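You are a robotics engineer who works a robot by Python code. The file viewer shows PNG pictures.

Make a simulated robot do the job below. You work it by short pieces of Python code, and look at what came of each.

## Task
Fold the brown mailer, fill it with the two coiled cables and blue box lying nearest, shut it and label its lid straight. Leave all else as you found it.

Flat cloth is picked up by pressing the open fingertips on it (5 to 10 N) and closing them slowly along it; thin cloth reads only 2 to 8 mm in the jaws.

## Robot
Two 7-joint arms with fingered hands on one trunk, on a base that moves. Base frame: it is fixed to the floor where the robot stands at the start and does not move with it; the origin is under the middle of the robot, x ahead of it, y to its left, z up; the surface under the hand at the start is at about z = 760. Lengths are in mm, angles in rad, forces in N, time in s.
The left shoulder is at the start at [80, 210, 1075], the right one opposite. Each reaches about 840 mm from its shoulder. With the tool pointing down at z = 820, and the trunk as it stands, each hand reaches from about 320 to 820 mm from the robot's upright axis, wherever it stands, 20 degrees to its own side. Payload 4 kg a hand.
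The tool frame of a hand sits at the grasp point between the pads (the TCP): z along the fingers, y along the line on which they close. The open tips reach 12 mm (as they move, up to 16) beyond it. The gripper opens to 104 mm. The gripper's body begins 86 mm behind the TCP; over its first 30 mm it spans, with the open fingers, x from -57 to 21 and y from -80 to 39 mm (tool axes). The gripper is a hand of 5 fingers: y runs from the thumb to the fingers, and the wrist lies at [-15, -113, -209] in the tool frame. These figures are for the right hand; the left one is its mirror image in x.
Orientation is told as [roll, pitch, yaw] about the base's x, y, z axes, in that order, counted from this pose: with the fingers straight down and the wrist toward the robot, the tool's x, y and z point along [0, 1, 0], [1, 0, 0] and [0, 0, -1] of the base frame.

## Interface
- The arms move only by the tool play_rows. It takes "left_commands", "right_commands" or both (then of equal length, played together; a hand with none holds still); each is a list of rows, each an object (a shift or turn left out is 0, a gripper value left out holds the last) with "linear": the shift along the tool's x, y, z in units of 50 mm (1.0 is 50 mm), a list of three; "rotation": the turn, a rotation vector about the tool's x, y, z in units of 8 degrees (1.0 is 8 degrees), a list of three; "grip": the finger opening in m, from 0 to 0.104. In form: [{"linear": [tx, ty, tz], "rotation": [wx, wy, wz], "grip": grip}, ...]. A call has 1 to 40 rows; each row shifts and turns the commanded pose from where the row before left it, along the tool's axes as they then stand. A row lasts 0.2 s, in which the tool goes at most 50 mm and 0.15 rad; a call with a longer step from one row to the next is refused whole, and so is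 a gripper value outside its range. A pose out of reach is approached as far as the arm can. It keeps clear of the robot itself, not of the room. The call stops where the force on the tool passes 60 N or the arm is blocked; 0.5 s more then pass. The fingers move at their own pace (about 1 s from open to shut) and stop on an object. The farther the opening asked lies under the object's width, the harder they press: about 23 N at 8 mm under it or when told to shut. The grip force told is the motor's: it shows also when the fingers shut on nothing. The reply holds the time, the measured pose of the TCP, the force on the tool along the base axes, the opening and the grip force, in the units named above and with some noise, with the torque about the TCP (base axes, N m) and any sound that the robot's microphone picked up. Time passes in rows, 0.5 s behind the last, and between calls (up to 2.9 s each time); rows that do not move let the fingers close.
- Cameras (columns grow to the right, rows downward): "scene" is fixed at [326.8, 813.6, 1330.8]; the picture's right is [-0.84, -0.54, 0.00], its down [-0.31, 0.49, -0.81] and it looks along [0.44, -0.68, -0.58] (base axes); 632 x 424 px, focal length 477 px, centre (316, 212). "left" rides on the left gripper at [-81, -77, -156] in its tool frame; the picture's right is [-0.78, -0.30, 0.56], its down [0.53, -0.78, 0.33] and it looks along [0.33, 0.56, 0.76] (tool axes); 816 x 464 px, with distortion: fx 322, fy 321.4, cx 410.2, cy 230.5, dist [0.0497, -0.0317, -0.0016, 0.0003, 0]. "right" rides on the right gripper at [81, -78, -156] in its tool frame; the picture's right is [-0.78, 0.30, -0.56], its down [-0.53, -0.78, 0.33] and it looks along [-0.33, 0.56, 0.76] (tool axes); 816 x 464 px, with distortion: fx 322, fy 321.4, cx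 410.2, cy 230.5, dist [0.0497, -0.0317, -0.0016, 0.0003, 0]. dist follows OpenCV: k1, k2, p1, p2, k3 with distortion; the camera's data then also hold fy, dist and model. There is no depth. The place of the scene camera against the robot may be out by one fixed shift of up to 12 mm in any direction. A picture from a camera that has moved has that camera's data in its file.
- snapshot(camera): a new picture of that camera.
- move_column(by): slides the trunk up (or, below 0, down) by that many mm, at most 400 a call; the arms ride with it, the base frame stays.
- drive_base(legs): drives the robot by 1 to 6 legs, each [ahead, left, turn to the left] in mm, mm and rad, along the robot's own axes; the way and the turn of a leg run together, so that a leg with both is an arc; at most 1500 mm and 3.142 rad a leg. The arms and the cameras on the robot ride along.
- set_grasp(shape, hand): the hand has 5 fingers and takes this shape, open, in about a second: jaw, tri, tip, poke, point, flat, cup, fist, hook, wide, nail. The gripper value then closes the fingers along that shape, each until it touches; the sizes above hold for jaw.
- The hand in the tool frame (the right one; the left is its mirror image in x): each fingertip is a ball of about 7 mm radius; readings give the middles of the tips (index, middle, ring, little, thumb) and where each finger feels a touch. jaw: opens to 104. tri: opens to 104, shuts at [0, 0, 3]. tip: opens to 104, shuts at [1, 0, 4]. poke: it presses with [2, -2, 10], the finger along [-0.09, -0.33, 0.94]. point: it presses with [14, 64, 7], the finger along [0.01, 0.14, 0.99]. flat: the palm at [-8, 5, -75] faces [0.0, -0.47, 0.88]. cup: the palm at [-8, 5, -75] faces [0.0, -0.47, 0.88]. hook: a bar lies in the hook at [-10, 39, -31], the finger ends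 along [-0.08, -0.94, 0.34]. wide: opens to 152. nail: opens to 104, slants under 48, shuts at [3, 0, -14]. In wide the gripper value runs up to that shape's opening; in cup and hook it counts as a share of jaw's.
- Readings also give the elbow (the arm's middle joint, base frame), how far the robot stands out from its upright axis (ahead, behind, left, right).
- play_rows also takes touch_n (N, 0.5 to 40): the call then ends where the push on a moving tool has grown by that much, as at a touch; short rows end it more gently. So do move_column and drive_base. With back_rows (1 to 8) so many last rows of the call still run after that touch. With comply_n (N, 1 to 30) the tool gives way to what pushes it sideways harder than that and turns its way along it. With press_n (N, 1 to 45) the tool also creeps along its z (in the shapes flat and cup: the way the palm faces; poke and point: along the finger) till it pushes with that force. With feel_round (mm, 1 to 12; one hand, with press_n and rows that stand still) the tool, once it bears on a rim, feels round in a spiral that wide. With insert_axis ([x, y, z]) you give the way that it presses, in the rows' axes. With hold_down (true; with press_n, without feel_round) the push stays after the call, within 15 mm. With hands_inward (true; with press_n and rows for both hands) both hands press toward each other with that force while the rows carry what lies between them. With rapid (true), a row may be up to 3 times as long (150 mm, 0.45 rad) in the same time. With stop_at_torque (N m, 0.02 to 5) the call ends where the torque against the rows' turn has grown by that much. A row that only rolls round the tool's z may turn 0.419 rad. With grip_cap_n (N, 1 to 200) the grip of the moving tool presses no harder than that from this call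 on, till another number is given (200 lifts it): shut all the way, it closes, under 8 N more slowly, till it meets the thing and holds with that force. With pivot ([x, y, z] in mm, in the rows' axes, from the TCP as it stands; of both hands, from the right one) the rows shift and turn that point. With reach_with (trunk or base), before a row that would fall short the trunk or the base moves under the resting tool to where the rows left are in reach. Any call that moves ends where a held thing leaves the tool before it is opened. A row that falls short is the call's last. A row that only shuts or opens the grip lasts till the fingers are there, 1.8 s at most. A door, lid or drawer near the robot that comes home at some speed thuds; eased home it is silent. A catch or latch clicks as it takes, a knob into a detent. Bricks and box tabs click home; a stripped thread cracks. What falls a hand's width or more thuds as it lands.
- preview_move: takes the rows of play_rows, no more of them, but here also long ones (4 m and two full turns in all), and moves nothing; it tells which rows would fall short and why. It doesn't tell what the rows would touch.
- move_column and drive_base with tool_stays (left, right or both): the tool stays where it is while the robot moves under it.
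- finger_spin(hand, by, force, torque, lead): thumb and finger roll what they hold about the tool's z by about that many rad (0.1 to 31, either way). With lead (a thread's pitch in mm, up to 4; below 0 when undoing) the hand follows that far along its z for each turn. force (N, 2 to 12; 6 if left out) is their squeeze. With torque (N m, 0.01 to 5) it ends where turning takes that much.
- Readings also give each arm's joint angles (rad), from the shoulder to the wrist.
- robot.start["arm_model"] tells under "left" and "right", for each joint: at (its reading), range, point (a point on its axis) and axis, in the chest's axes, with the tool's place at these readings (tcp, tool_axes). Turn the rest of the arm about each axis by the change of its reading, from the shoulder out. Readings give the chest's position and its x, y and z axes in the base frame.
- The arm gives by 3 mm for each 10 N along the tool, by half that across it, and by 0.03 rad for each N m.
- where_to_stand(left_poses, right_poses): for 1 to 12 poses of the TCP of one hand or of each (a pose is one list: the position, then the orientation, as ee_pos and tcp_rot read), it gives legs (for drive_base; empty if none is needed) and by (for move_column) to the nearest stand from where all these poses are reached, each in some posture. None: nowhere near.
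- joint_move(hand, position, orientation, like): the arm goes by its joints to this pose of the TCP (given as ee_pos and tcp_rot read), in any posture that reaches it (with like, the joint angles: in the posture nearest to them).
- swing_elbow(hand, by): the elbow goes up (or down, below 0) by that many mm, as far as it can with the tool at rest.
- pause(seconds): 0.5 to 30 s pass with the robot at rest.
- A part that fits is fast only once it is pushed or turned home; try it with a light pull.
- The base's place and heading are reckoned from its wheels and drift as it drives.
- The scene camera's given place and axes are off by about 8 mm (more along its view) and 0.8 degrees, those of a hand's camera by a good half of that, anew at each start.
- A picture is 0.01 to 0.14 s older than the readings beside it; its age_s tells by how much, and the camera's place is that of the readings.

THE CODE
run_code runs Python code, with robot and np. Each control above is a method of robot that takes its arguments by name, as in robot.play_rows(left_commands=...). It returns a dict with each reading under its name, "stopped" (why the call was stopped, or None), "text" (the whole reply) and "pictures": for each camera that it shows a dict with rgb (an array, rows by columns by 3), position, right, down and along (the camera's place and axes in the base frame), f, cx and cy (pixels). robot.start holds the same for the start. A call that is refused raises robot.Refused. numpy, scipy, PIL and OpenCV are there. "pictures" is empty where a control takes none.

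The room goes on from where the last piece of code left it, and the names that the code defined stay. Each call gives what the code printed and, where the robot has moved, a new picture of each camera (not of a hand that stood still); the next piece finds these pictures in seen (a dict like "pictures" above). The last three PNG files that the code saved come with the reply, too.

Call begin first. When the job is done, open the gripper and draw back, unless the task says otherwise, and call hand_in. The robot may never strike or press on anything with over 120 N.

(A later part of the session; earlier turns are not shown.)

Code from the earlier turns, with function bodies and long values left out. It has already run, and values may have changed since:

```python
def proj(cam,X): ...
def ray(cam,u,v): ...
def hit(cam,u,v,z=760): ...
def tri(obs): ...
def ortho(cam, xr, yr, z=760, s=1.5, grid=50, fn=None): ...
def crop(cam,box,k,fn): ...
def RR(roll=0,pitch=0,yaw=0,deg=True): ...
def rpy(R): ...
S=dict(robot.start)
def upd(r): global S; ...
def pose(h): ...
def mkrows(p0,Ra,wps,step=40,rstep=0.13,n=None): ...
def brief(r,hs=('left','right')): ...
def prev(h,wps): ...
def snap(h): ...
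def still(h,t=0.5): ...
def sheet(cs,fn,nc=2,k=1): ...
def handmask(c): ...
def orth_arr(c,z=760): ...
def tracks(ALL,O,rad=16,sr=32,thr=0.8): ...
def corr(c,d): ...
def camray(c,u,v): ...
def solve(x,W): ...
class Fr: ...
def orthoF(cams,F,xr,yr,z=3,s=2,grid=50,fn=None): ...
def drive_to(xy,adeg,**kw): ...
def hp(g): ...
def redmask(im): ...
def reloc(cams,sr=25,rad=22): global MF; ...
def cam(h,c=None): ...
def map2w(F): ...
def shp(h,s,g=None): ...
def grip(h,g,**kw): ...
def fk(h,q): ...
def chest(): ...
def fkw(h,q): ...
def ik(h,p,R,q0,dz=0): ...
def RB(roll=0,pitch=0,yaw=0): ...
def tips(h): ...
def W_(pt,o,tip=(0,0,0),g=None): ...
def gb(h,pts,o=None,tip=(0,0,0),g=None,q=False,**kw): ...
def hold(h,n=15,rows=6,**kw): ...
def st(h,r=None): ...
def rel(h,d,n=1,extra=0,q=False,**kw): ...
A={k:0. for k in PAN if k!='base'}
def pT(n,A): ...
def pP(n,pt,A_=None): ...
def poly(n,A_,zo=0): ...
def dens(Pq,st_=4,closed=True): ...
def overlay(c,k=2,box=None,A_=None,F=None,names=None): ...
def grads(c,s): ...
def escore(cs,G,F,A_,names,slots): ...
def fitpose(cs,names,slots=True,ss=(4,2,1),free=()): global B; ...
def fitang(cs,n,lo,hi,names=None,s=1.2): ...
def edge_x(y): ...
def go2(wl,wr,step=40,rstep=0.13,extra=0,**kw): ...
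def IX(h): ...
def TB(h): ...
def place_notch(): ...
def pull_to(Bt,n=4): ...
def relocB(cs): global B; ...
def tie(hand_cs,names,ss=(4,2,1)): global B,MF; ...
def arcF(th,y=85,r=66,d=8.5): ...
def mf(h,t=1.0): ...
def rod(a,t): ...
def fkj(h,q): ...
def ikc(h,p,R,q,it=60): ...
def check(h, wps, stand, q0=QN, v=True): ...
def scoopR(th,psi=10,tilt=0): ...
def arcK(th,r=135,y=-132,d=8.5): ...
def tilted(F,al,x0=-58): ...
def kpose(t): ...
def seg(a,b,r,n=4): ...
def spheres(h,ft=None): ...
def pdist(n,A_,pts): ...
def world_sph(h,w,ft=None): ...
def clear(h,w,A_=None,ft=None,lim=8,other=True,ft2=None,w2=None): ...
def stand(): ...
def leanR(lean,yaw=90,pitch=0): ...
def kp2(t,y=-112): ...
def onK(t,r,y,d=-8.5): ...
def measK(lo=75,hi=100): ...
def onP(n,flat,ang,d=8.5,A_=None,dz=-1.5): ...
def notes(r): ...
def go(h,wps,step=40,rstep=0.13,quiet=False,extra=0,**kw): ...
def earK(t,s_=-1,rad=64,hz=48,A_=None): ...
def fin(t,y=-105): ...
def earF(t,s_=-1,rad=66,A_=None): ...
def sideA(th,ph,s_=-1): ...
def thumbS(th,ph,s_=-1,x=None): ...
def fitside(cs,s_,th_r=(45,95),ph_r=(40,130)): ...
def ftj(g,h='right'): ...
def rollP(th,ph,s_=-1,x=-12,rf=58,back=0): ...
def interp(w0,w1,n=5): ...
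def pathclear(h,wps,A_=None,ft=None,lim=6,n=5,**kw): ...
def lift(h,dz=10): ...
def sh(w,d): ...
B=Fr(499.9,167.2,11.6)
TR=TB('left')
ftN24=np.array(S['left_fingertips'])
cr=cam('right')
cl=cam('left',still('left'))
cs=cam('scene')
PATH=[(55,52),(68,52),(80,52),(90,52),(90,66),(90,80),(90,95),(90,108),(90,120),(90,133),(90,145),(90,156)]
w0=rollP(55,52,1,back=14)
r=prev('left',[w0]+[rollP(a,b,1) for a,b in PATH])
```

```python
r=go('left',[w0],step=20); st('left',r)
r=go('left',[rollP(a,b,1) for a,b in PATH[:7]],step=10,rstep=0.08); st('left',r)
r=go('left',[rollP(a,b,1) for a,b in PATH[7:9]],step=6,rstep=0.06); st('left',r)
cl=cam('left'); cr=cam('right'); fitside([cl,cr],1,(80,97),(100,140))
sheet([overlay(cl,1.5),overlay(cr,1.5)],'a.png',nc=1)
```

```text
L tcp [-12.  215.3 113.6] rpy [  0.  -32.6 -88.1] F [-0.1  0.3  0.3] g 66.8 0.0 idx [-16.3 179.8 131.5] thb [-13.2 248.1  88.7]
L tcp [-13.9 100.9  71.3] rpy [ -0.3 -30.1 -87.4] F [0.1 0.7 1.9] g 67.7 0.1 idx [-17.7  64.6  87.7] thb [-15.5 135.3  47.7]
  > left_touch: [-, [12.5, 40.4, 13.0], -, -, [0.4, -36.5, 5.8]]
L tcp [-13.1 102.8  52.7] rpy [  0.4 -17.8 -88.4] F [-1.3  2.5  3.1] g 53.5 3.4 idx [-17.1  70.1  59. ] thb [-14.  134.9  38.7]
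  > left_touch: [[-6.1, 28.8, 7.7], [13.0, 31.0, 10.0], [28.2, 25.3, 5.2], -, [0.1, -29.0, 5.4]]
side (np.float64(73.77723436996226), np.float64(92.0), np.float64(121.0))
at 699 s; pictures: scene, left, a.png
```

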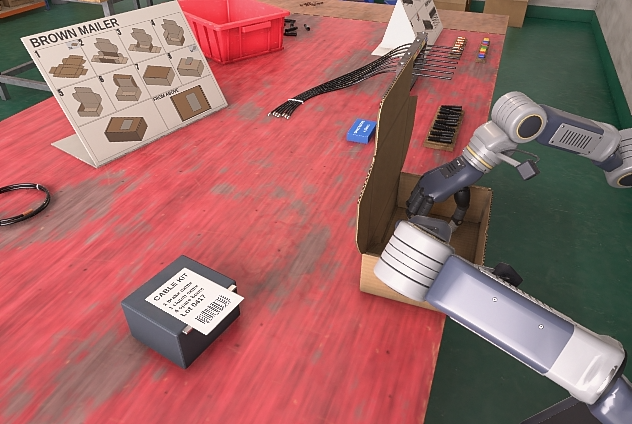

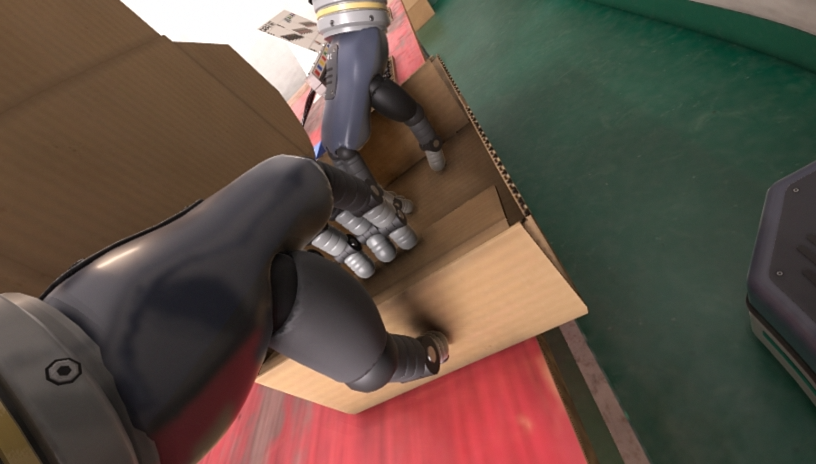

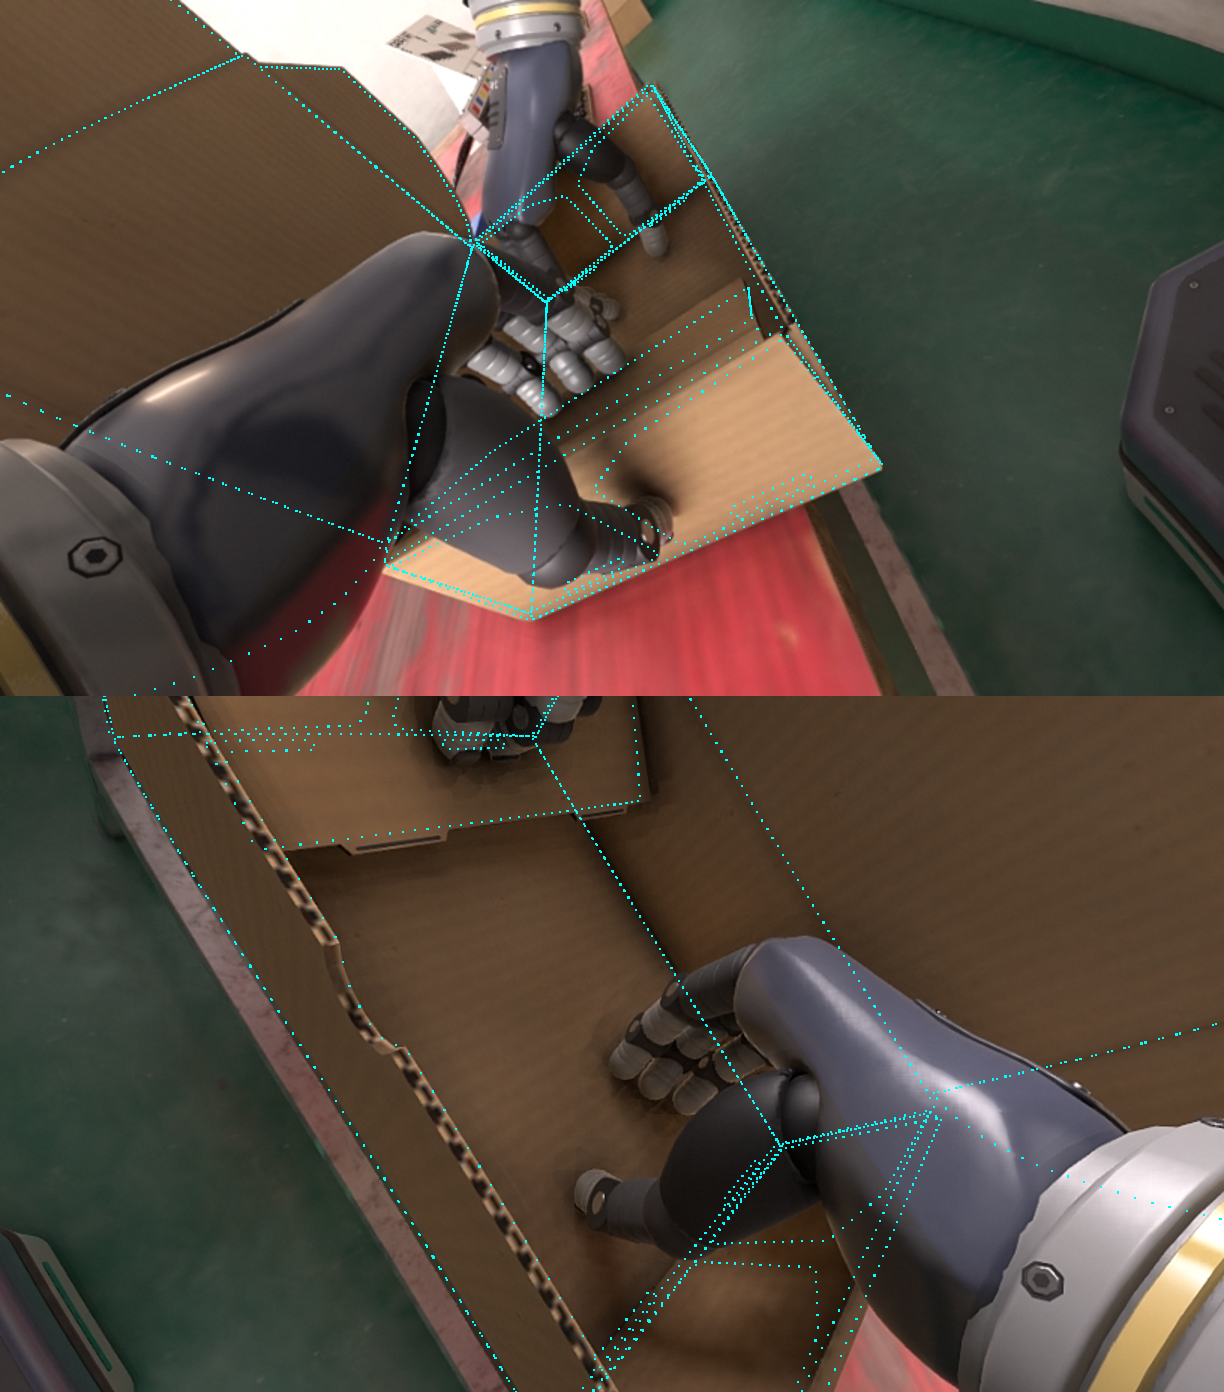

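```python
for a,b in PATH[9:]:
    r=go('left',[rollP(a,b,1)],step=5,rstep=0.06,extra=1); st('left',r)
cr=cam('right'); crop(cr,(100,0,480,160),4,'a.png')
cl=cam('left'); fitside([cl,cr],1,(84,97),(140,175))
```

```text
L tcp [-13.2 106.8  45.5] rpy [ -0.1 -12.7 -87.9] F [0.8 1.1 4.2] g 47.6 1.3 idx [-18.   76.8  48.2] thb [-14.  136.3  35.7]
  > left_touch: [[-6.3, 24.2, 6.6], [11.7, 27.4, 10.1], [28.1, 22.3, 4.1], -, [0.4, -25.1, 4.6]]
L tcp [-12.1 108.8  38.6] rpy [ -0.2  -8.2 -87.8] F [-0.3  5.4  4.9] g 38.7 5.4 idx [-17.3  83.6  38.3] thb [-12.9 135.4  31. ]
  > left_touch: [[-6.2, 19.7, 6.0], [11.6, 19.5, 6.9], -, -, [0.1, -22.2, 2.6]]
L tcp [-13.1 115.7  33.1] rpy [  0.1  -3.  -87.7] F [1.  9.4 7.6] g 28.3 6.7 idx [-18.4  98.6  30.9] thb [-13.8 135.   30.1]
  > left_touch: [[-6.3, 11.7, 4.0], -, -, -, [-0.3, -14.4, 2.3]]
side (np.float64(62.801303008792026), np.float64(92.0), np.float64(149.0))
at 703 s; pictures: scene, left, a.png
```

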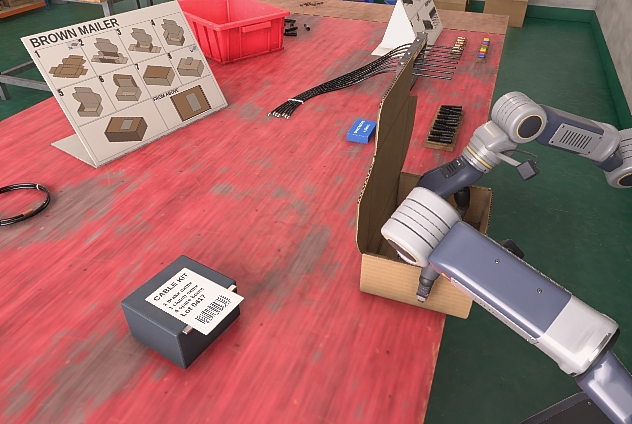

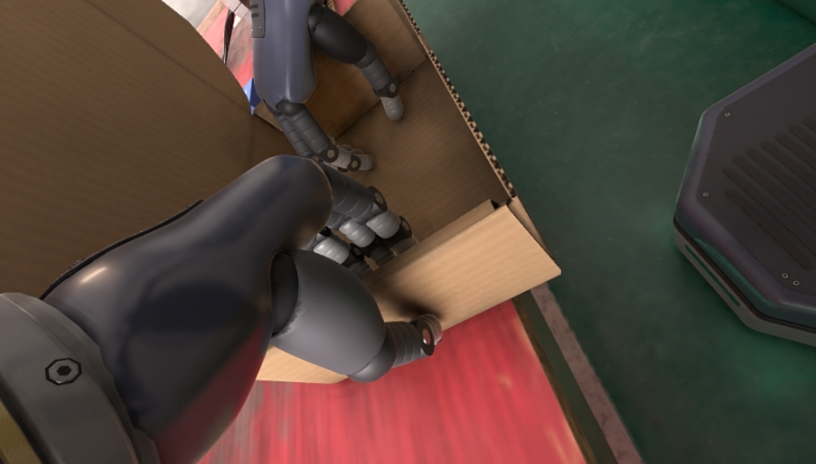

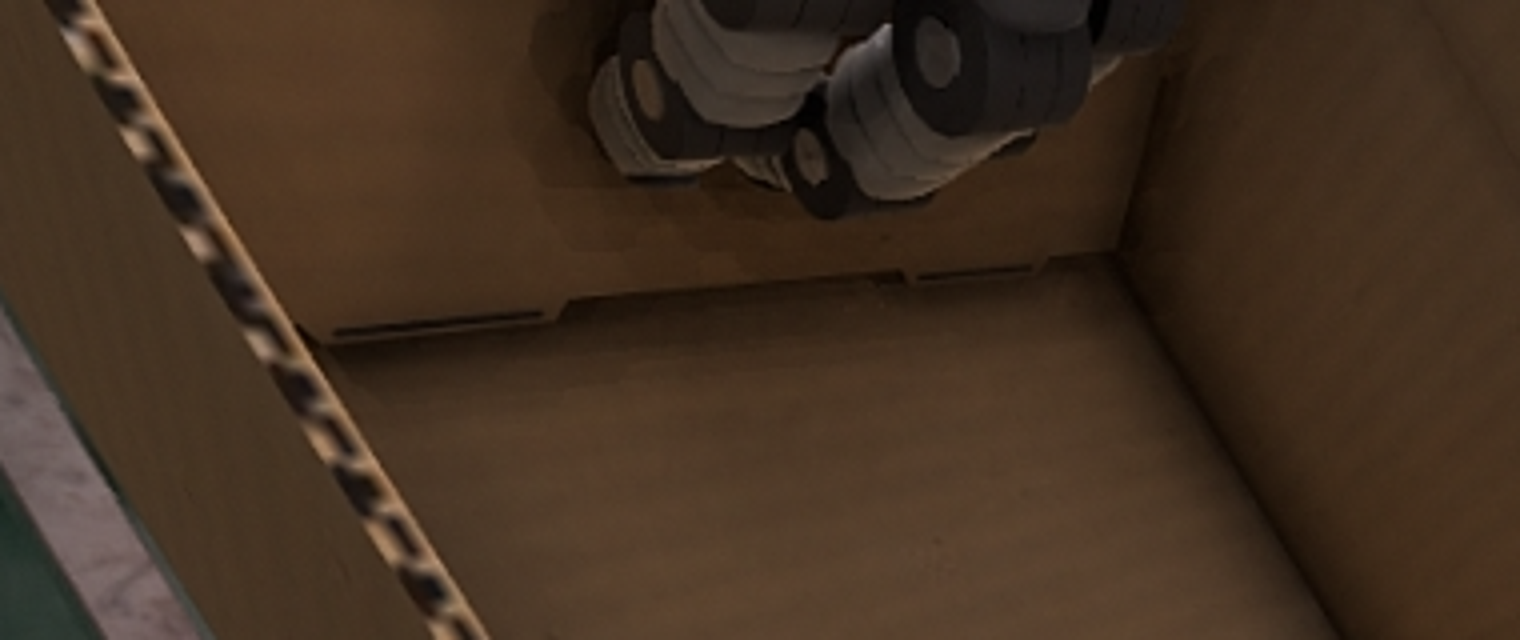

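```python
r=rel('left',[0,3,4],1,extra=2)
r=grip('left',0); st('left',r)
for i in range(7):
    f=B.R.T@np.array(r.get('left_mean force',S['left_force']))
    p,R=pose('left'); d=R.T@(B.R@np.clip(f*[0.0,0.35,0.4],-3,3))/50
    r=upd(robot.play_rows(left_commands=[{'rotation':[-0.2,0,0],'linear':list(d)},{'rotation':[-0.2,0,0]},{},{}],pivot=[0,-8,1])); st('left',r)
    if S['left_grip_width']<11 or 'click' in r['text']: break
cr=cam('right'); crop(cr,(100,0,480,160),4,'a.png')
```

```text
L tcp [-13.9 114.5  34.7] rpy [ -0.1  -3.5 -88.1] F [-0.4 -0.6 -0.3] g 30.9 2.3 idx [-19.2  92.5  31.8] thb [-14.3 135.8  30.4]
  > left_mean force: [-0.14, -0.62, 0.11]
  > left_touch: [[-5.2, 16.6, 6.2], [11.2, 16.4, 6.1], [28.1, 16.3, 3.1], -, [-0.9, -16.3, 3.3]]
L tcp [-13.2 118.   33.1] rpy [  0.   -3.4 -87.9] F [0.2 5.5 0. ] g 22.9 23.0 idx [-17.9 101.3  30.7] thb [-14.2 135.8  30.1]
  > left_mean force: [-1.04, 2.82, -0.01]
  > left_touch: [[-6.2, 11.6, 4.1], [11.8, 12.1, 4.1], [27.8, 11.5, 1.3], -, [-1.0, -13.1, 2.1]]
L tcp [-13.2 118.4  35.3] rpy [  0.2  -6.7 -87.8] F [-1.1  6.7  0.8] g 21.2 23.5 idx [-17.9 101.6  33.8] thb [-13.7 135.3  31.8]
  > left_mean force: [-1.41, 6.17, 0.01]
  > left_touch: [[-5.8, 11.1, 3.7], [11.5, 12.0, 3.5], [27.0, 12.3, 1.1], -, [0.3, -12.0, 2.8]]
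L tcp [-12.7 119.9  35.2] rpy [  0.1  -9.6 -88.4] F [ 0.6  4.4 -0.7] g 20.8 22.8 idx [-17.7 103.1  34.5] thb [-12.8 136.   30.2]
  > left_mean force: [-0.34, 3.66, 0.37]
  > left_touch: [[-5.9, 11.3, 4.0], [11.2, 11.8, 3.9], [27.5, 11.9, 0.6], -, [-0.4, -11.1, 2.6]]
L tcp [-12.9 120.5  35.6] rpy [ -0.1 -13.  -88.4] F [1.9 2.6 0.5] g 21.0 22.6 idx [-17.9 103.7  36. ] thb [-13.  136.2  29.6]
  > left_mean force: [-0.05, 2.57, 0.0]
  > left_touch: [[-5.0, 11.9, 2.9], [10.9, 12.1, 3.2], [28.3, 11.9, 0.3], [43.2, 11.7, -11.8], [-0.3, -11.8, 2.9]]
L tcp [-14.4 120.8  35.3] rpy [  0.1 -15.9 -88.4] F [0.1 2.3 0.1] g 21.1 22.6 idx [-19.4 104.   36.5] thb [-14.4 134.7  29. ]
  > left_mean force: [-0.11, 1.26, -0.18]
  > left_touch: [[-5.3, 10.9, 2.9], [11.2, 11.3, 2.5], [28.1, 11.5, 0.6], [42.7, 12.2, -12.0], [0.2, -10.9, 2.7]]
L tcp [-14.6 121.4  36.1] rpy [ -0.1 -19.1 -88.3] F [-0.4  1.3 -0.2] g 21.1 23.5 idx [-20.1 106.   37.8] thb [-14.6 134.9  29. ]
  > left_mean force: [0.04, 2.1, 0.2]
  > left_touch: [[-6.1, 11.6, 2.6], [11.0, 10.8, 2.0], [28.0, 11.6, -1.5], [42.2, 12.6, -12.5], [-0.1, -10.3, 2.5]]
L tcp [-15.1 122.2  37. ] rpy [ -0.2 -22.5 -88.4] F [-1.4  1.7 -1.1] g 19.9 23.2 idx [-21.1 107.9  39.4] thb [-15.1 135.3  29.1]
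  > left_mean force: [-0.8, 0.95, -0.06]
  > left_touch: [[-5.4, 10.6, 2.7], [11.3, 10.1, 2.1], [28.3, 11.7, -0.5], [41.6, 13.5, -12.3], [0.2, -11.0, 4.3]]
L tcp [-14.8 122.6  37.3] rpy [  0.1 -25.4 -88.7] F [ 0.1  2.3 -0.4] g 20.0 22.1 idx [-20.8 108.4  40.4] thb [-14.6 135.2  28.8]
  > left_mean force: [-1.01, 1.84, -1.04]
  > left_touch: [[-6.8, 9.2, 1.8], [10.5, 10.2, 0.7], [27.3, 11.2, -2.2], [41.9, 14.6, -12.9], [0.0, -10.9, 3.7]]
at 713 s; pictures: scene, left, a.png
```

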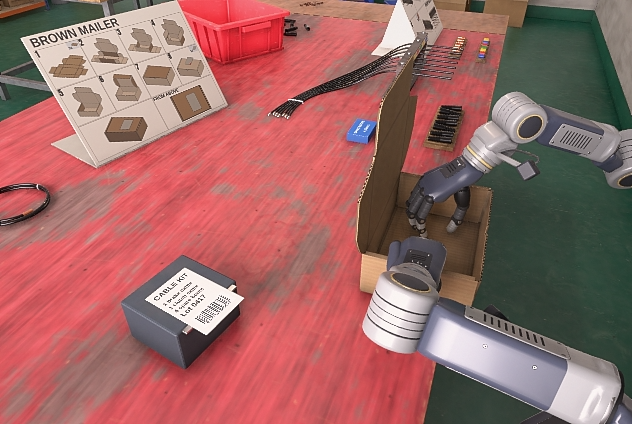

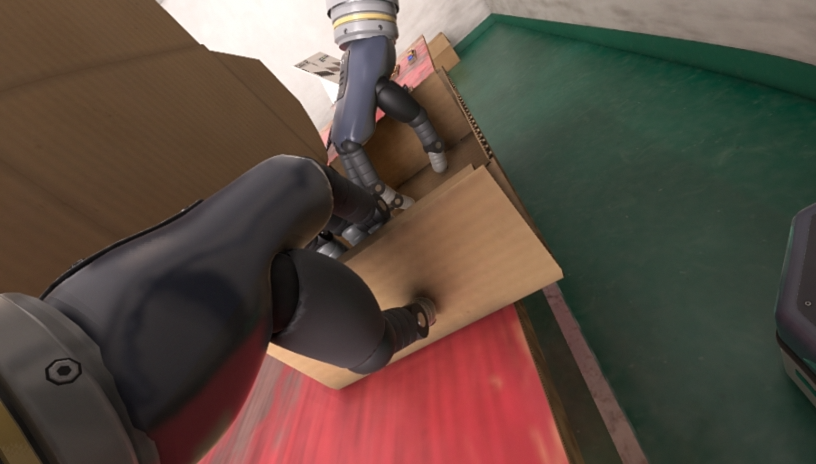

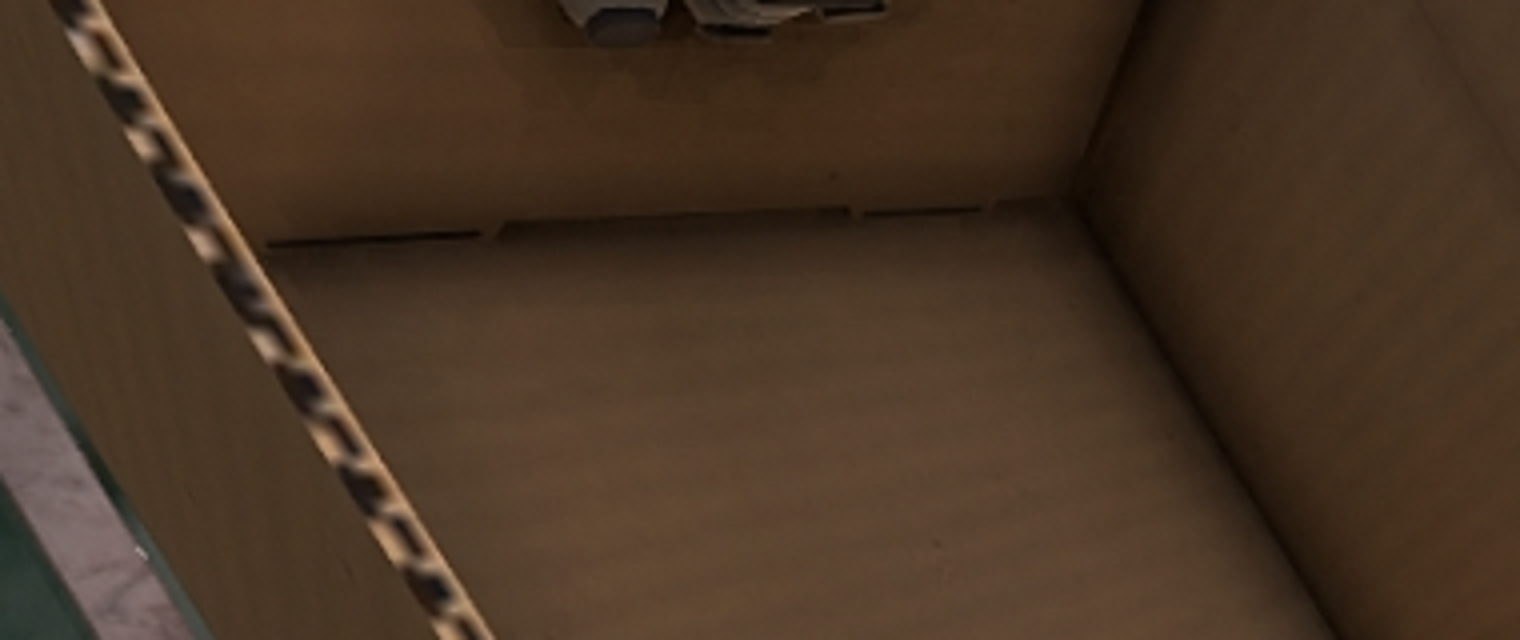

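```python
w=W_((-13,121,19),(0,-3,-88))
print(clear('left',w,sideA(90,172,1),ft=ftj(22,'left'),lim=5))
r=grip('left',30); st('left',r)
gb('left',[(-13,119,33)],RB(0,-4,-88),step=5,rstep=0.08)
gb('left',[(-13,119.5,19)],RB(0,-3,-88),step=4)
cr=cam('right'); crop(cr,(100,0,480,160),4,'a.png')
r=grip('left',0); st('left',r)
cr=cam('right'); crop(cr,(100,0,480,160),4,'b.png')
```

```text
{'thbT-eFL': 4, 'thbT-SL': 3, 'idxT-IL': 2, 'midT-IL': 1, 'ringT-IL': 2, 'litT-IL': 3}
L tcp [-15.2 121.5  39.4] rpy [  0.2 -25.9 -88.4] F [-1.   0.5 -0.4] g 29.2 0.0 idx [-20.9 100.7  46.1] thb [-15.2 141.   25.9]
  > left_mean force: [-0.07, 0.6, -1.44]
L tcp [-11.6 118.   32.1] rpy [ -0.1  -4.2 -87.8] F [0.  0.5 0.1] g 29.2 0.1 idx [-17.1  96.2  30.7] thb [-12.  141.1  26.8]
L tcp [-14.  121.3  19.1] rpy [  0.2  -3.  -87.9] F [-0.6 -0.6 -0.7] g 29.2 0.1 idx [-19.5  99.4  17.2] thb [-14.4 144.5  14.3]
L tcp [-14.1 123.4  17.6] rpy [ -0.1  -2.6 -88. ] F [-1.5  2.1 -0.2] g 16.9 22.8 idx [-20.2 108.7  15.4] thb [-14.4 135.   15.2]
  > left_mean force: [-0.35, -0.73, 0.23]
  > left_touch: [[-6.4, 10.7, 3.8], [11.4, 11.0, 5.0], [28.1, 10.6, -0.5], [42.4, 10.5, -12.3], [-0.1, -7.0, 2.3]]
at 719 s; pictures: scene, left, a.png, b.png
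```

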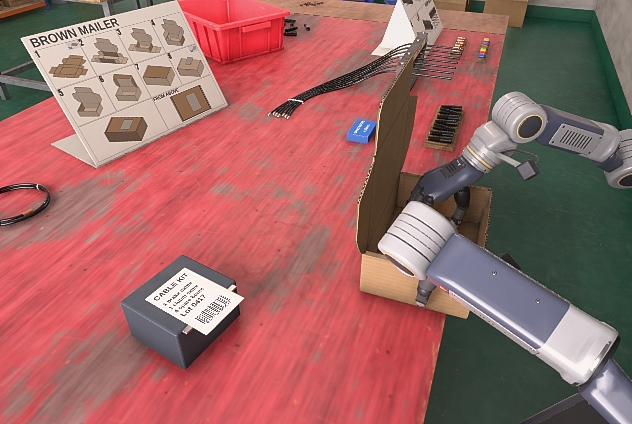

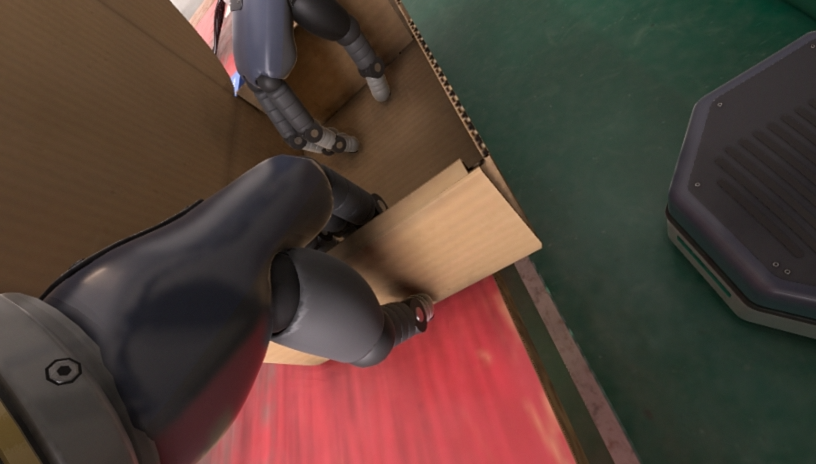

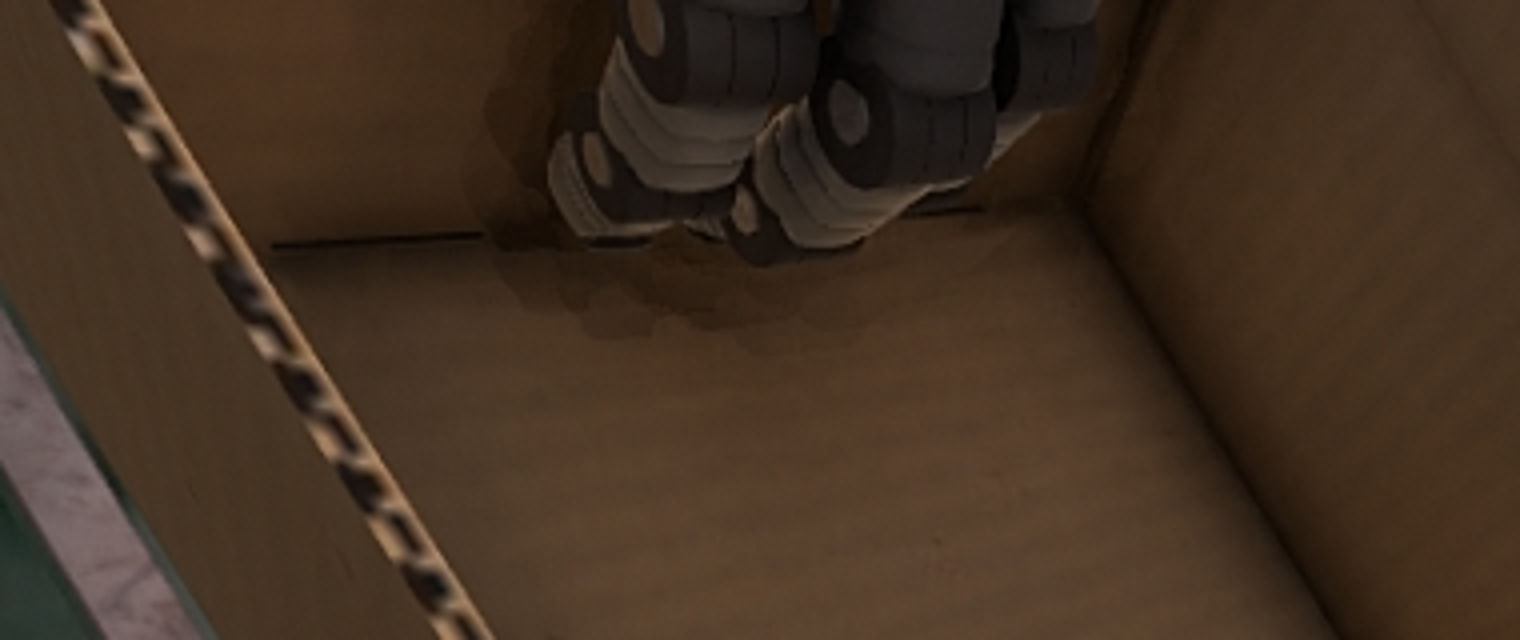

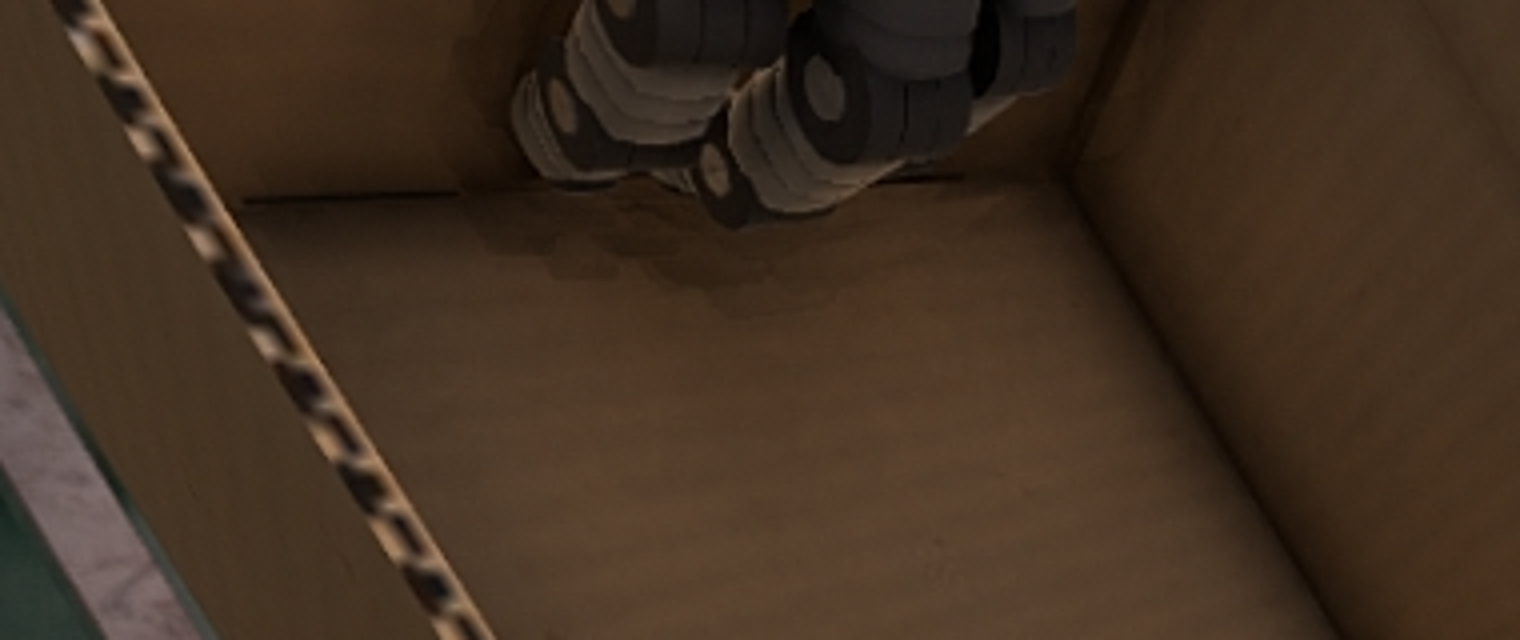

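```python
for i in range(5):
    p,R=pose('left'); d=R.T@(B.R@np.array([0,1.0,0.7]))/50
    r=upd(robot.play_rows(left_commands=[{'rotation':[-0.2,0,0],'linear':list(d)},{'rotation':[-0.2,0,0]},{},{}],pivot=[0,-7,2])); st('left',r)
    if S['left_grip_width']<10 or 'click' in r['text'] or abs(S['left_force'][1])>7: break
cr=cam('right'); crop(cr,(100,0,480,160),4,'a.png')
```

```text
L tcp [-14.  123.1  18.3] rpy [ -0.2  -5.8 -88.1] F [-0.2  2.7 -2.1] g 15.5 23.2 idx [-19.9 110.1  16.4] thb [-14.3 133.3  14.8]
  > left_mean force: [-1.18, 3.24, -1.85]
  > left_touch: [[-5.8, 8.9, 2.5], [11.7, 9.0, 2.9], [27.8, 9.6, -0.5], [42.7, 10.9, -11.9], [-0.1, -5.3, 2.3]]
L tcp [-14.5 125.5  16.9] rpy [ -0.1  -8.8 -88.3] F [-0.2  5.4 -3.5] g 11.0 22.6 idx [-20.3 114.   16.7] thb [-14.8 134.6  12.9]
  > left_mean force: [-1.51, 5.6, -3.34]
  > left_touch: [[-6.2, 5.4, 2.4], [10.8, 5.9, 1.7], [27.0, 7.5, -1.3], [42.8, 8.4, -13.0], [-0.8, -3.9, 1.9]]
L tcp [-14.5 124.4  19.1] rpy [ -0.2 -11.8 -88.7] F [-1.5  2.7 -6. ] g 10.3 22.9 idx [-21.4 114.   17.8] thb [-14.8 133.2  14.6]
  > left_mean force: [-1.27, 2.46, -6.19]
  > left_touch: [[-5.2, 5.2, 1.6], [10.3, 5.6, 0.8], -, [48.9, 18.1, -56.4], [0.2, -5.4, 2.5]]
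L tcp [-14.6 124.9  21.1] rpy [ -0.1 -14.3 -89.1] F [-2.8 -1.4 -7.6] g 9.7 22.8 idx [-19.8 115.5  19.7] thb [-16.3 133.3  17.1]
  > left_mean force: [-2.17, -1.36, -6.67]
  > left_touch: [[-6.3, 4.8, 0.8], [10.2, 5.3, 1.0], [26.1, 5.7, -3.1], [49.2, 19.3, -55.2], [-1.7, -6.0, 3.0]]
at 724 s; pictures: scene, left, a.png
```

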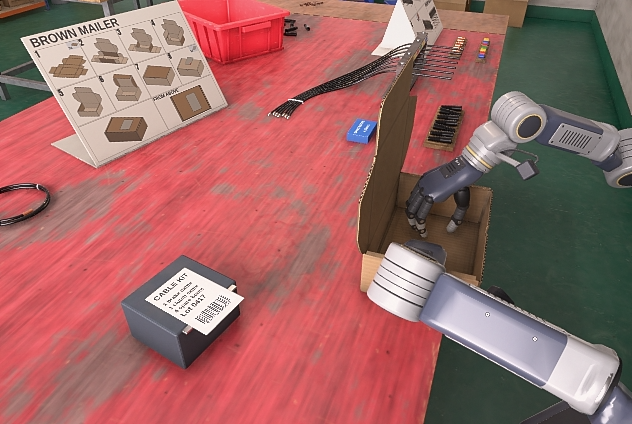

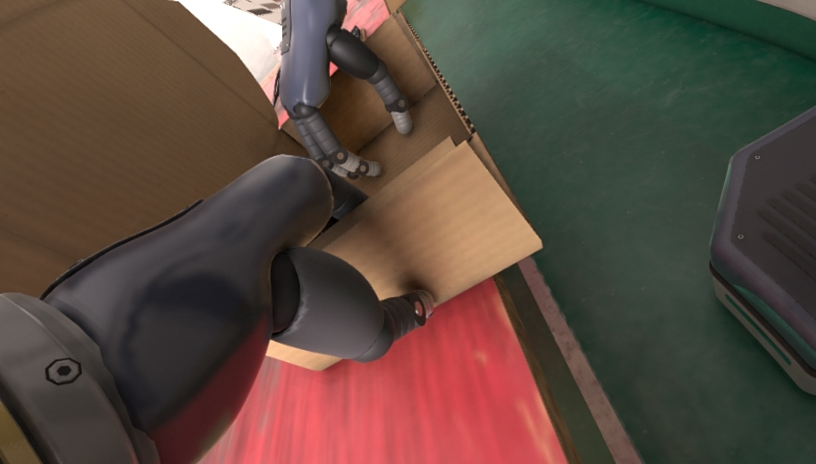

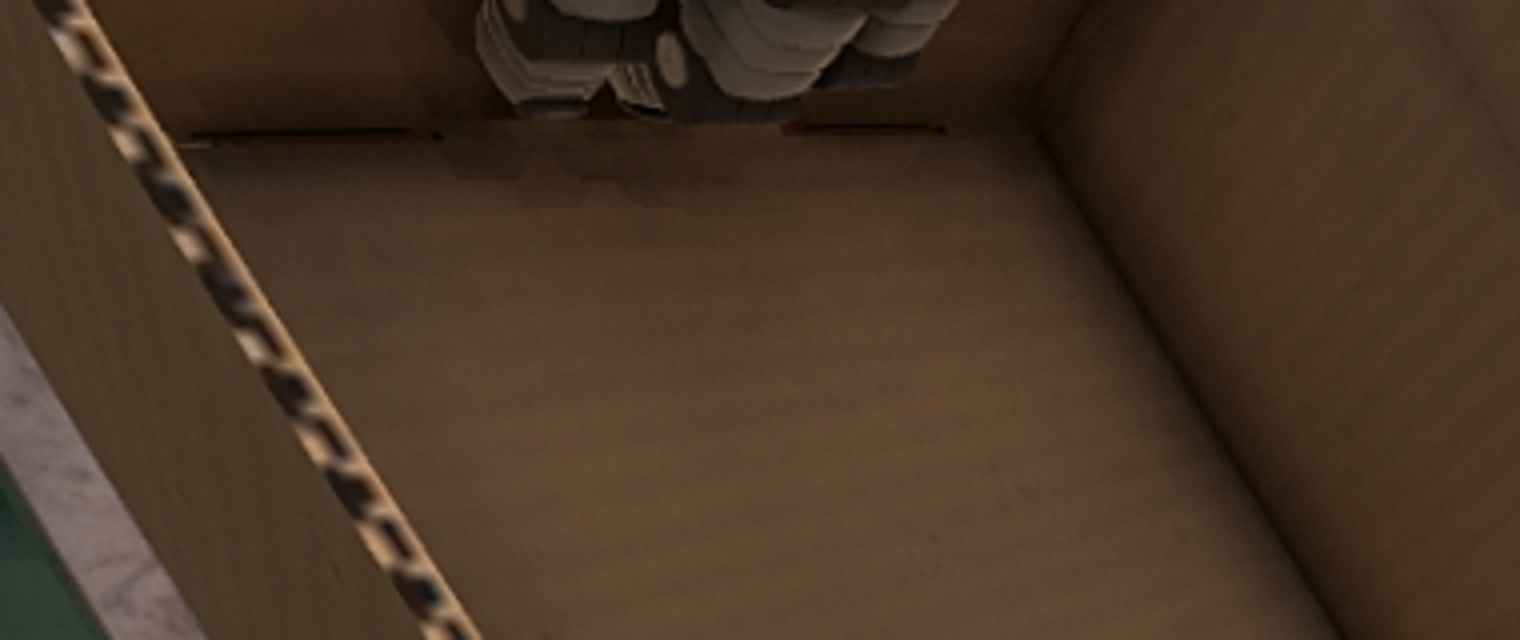

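```python
for i in range(4):
    p,R=pose('left'); d=R.T@(B.R@np.array([0.3,-0.3,-1.5]))/50
    r=upd(robot.play_rows(left_commands=[{'rotation':[0.22,0,0],'linear':list(d)},{'rotation':[0.22,0,0]},{},{}],pivot=[0,-5,2])); st('left',r)
r=grip('left',45); st('left',r)
cr=cam('right',still('right')); crop(cr,(100,0,480,160),4,'a.png')
```

```text
L tcp [-13.5 124.6  20.1] rpy [  0.1 -11.7 -88.7] F [-2.6  1.2 -4.3] g 9.8 23.1 idx [-18.6 115.2  18.2] thb [-15.3 133.2  16.5]
  > left_mean force: [-1.67, 0.55, -4.57]
  > left_touch: [[-6.3, 5.4, 2.8], [9.7, 5.1, 1.4], [27.9, 5.9, -1.3], [43.2, 8.6, -12.8], [-1.0, -4.9, 2.7]]
L tcp [-13.6 124.7  19.6] rpy [  0.1  -8.5 -88.5] F [-1.4  2.4 -0.5] g 10.0 23.0 idx [-18.7 115.4  17.2] thb [-13.5 134.2  16.3]
  > left_mean force: [-1.22, 1.26, 0.21]
  > left_touch: [[-6.1, 5.5, 1.6], [11.2, 5.4, 1.3], [27.3, 6.0, -0.4], [43.1, 7.9, -12.8], [-0.1, -4.6, 2.5]]
L tcp [-13.6 125.7  19.2] rpy [  0.1  -5.  -88.4] F [-2.8  2.6  1.6] g 8.8 23.2 idx [-18.6 116.6  16.3] thb [-14.2 135.7  16.4]
  > left_mean force: [-3.23, 2.25, 1.74]
  > left_touch: [[-5.3, 5.3, 1.9], [10.7, 5.5, 1.2], [27.8, 6.2, -0.1], [42.1, 7.3, -13.0], [0.1, -5.2, 3.4]]
L tcp [-13.3 125.3  18.7] rpy [  0.1  -1.8 -88.5] F [-2.8  3.5  5.6] g 8.8 23.1 idx [-18.3 116.4  15.3] thb [-13.8 135.5  16.5]
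  > left_mean force: [-3.36, 2.65, 5.3]
  > left_touch: [[-6.1, 4.0, 3.5], [11.9, 5.4, 1.1], [26.9, 5.3, -1.4], [43.3, 5.3, -12.4], [0.0, -5.0, 1.8]]
  > heard: click, click
L tcp [-11.8 124.2  18.5] rpy [  0.1  -1.8 -88.7] F [-0.1 -0.1 -0.1] g 44.1 0.0 idx [-17.2  94.9  14.6] thb [-12.5 156.1  14.1]
  > left_mean force: [-0.7, 0.38, -0.05]
  > heard: click, click
at 731 s; pictures: scene, left, a.png
```

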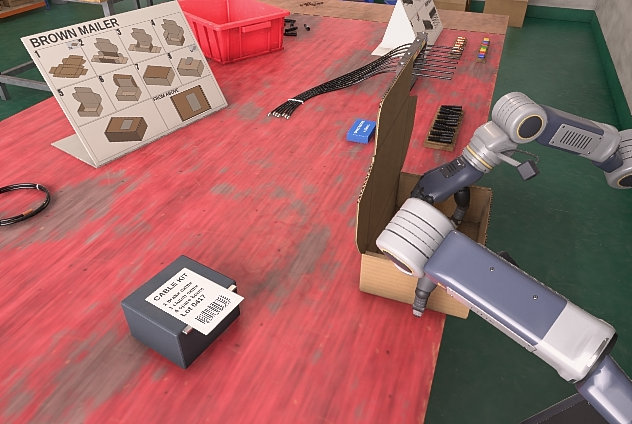

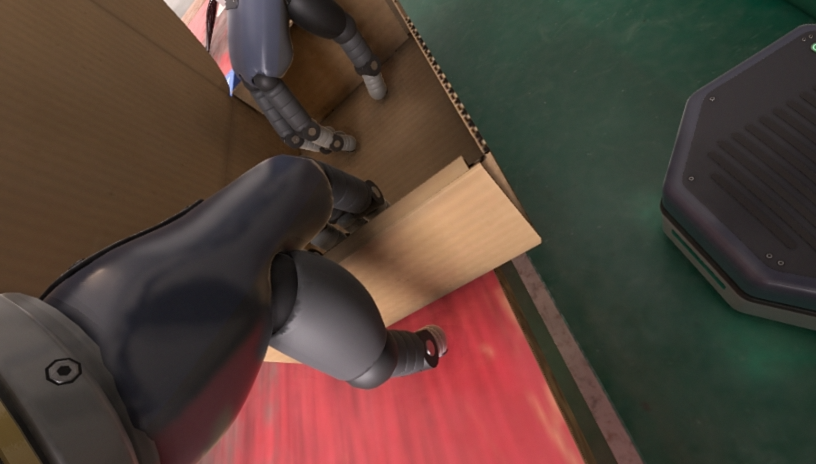

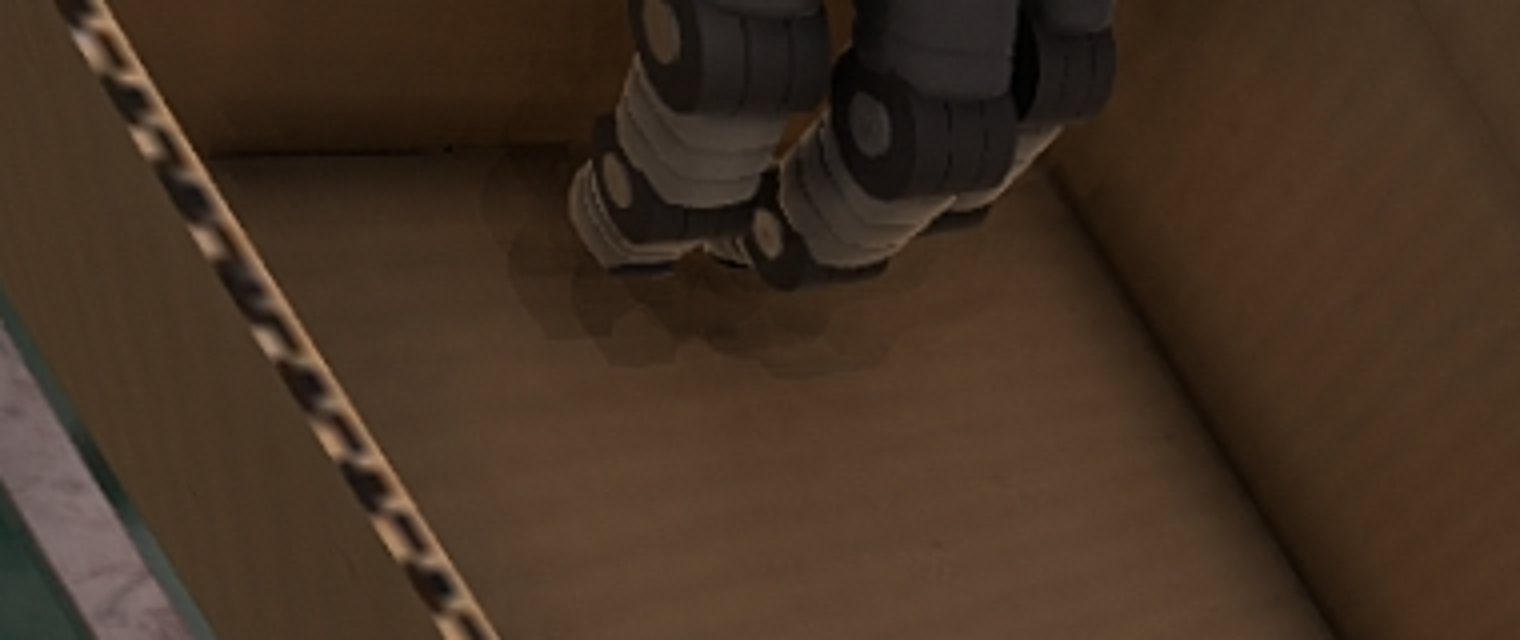

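```python
A.update(sideA(90,180,1)); A.update(eFL=90,eKL=90)
gb('left',[(-12,125,120)],RB(0,0,-88))
lift('right',12)
gb('right',[(-8,-60,120)],RB(0,0,30),g=45)
gb('right',[(-12,-125,125)],RB(0,0,88))
cl=cam('left',still('left')); cr=cam('right')
NM=['base','F','K','lid','T','SL','bL','dL','dR','SR','bR']
fitpose([cl,cr],NM,slots=False,free=('F','K','lid'),ss=(2,1))
sheet([overlay(cl,1.5,names=NM),overlay(cr,1.5,names=NM)],'a.png',nc=1)
```

```text
L tcp [-13.1 124.4 117.6] rpy [  0.    0.  -87.5] F [-0.1 -0.3  0. ] g 44.1 0.0 idx [-17.9  95.1 112.8] thb [-14.5 156.3 114.2]
R tcp [ -7.9 -60.2 121.9] rpy [-0.2  0.1 30.2] F [ 0.4 -0.5 -0.5] g 45.2 0.1 idx [ 15.2 -40.2 118.1] thb [-35.  -75.8 118.6]
R tcp [ -11.1 -124.8  124.1] rpy [-0.2 -0.5 88. ] F [-0.6  0.1  0.4] g 45.2 0.0 idx [-15.9 -94.6 120.6] thb [ -12.4 -156.1  120.5]
shift [-0.2 -2.3] turn 0.26 Fr(500.1,164.9,11.86,763.0) {'F': np.float64(89.9), 'K': np.float64(91.2), 'lid': np.float64(-1.5)}
at 736 s; pictures: scene, right, left, a.png
```

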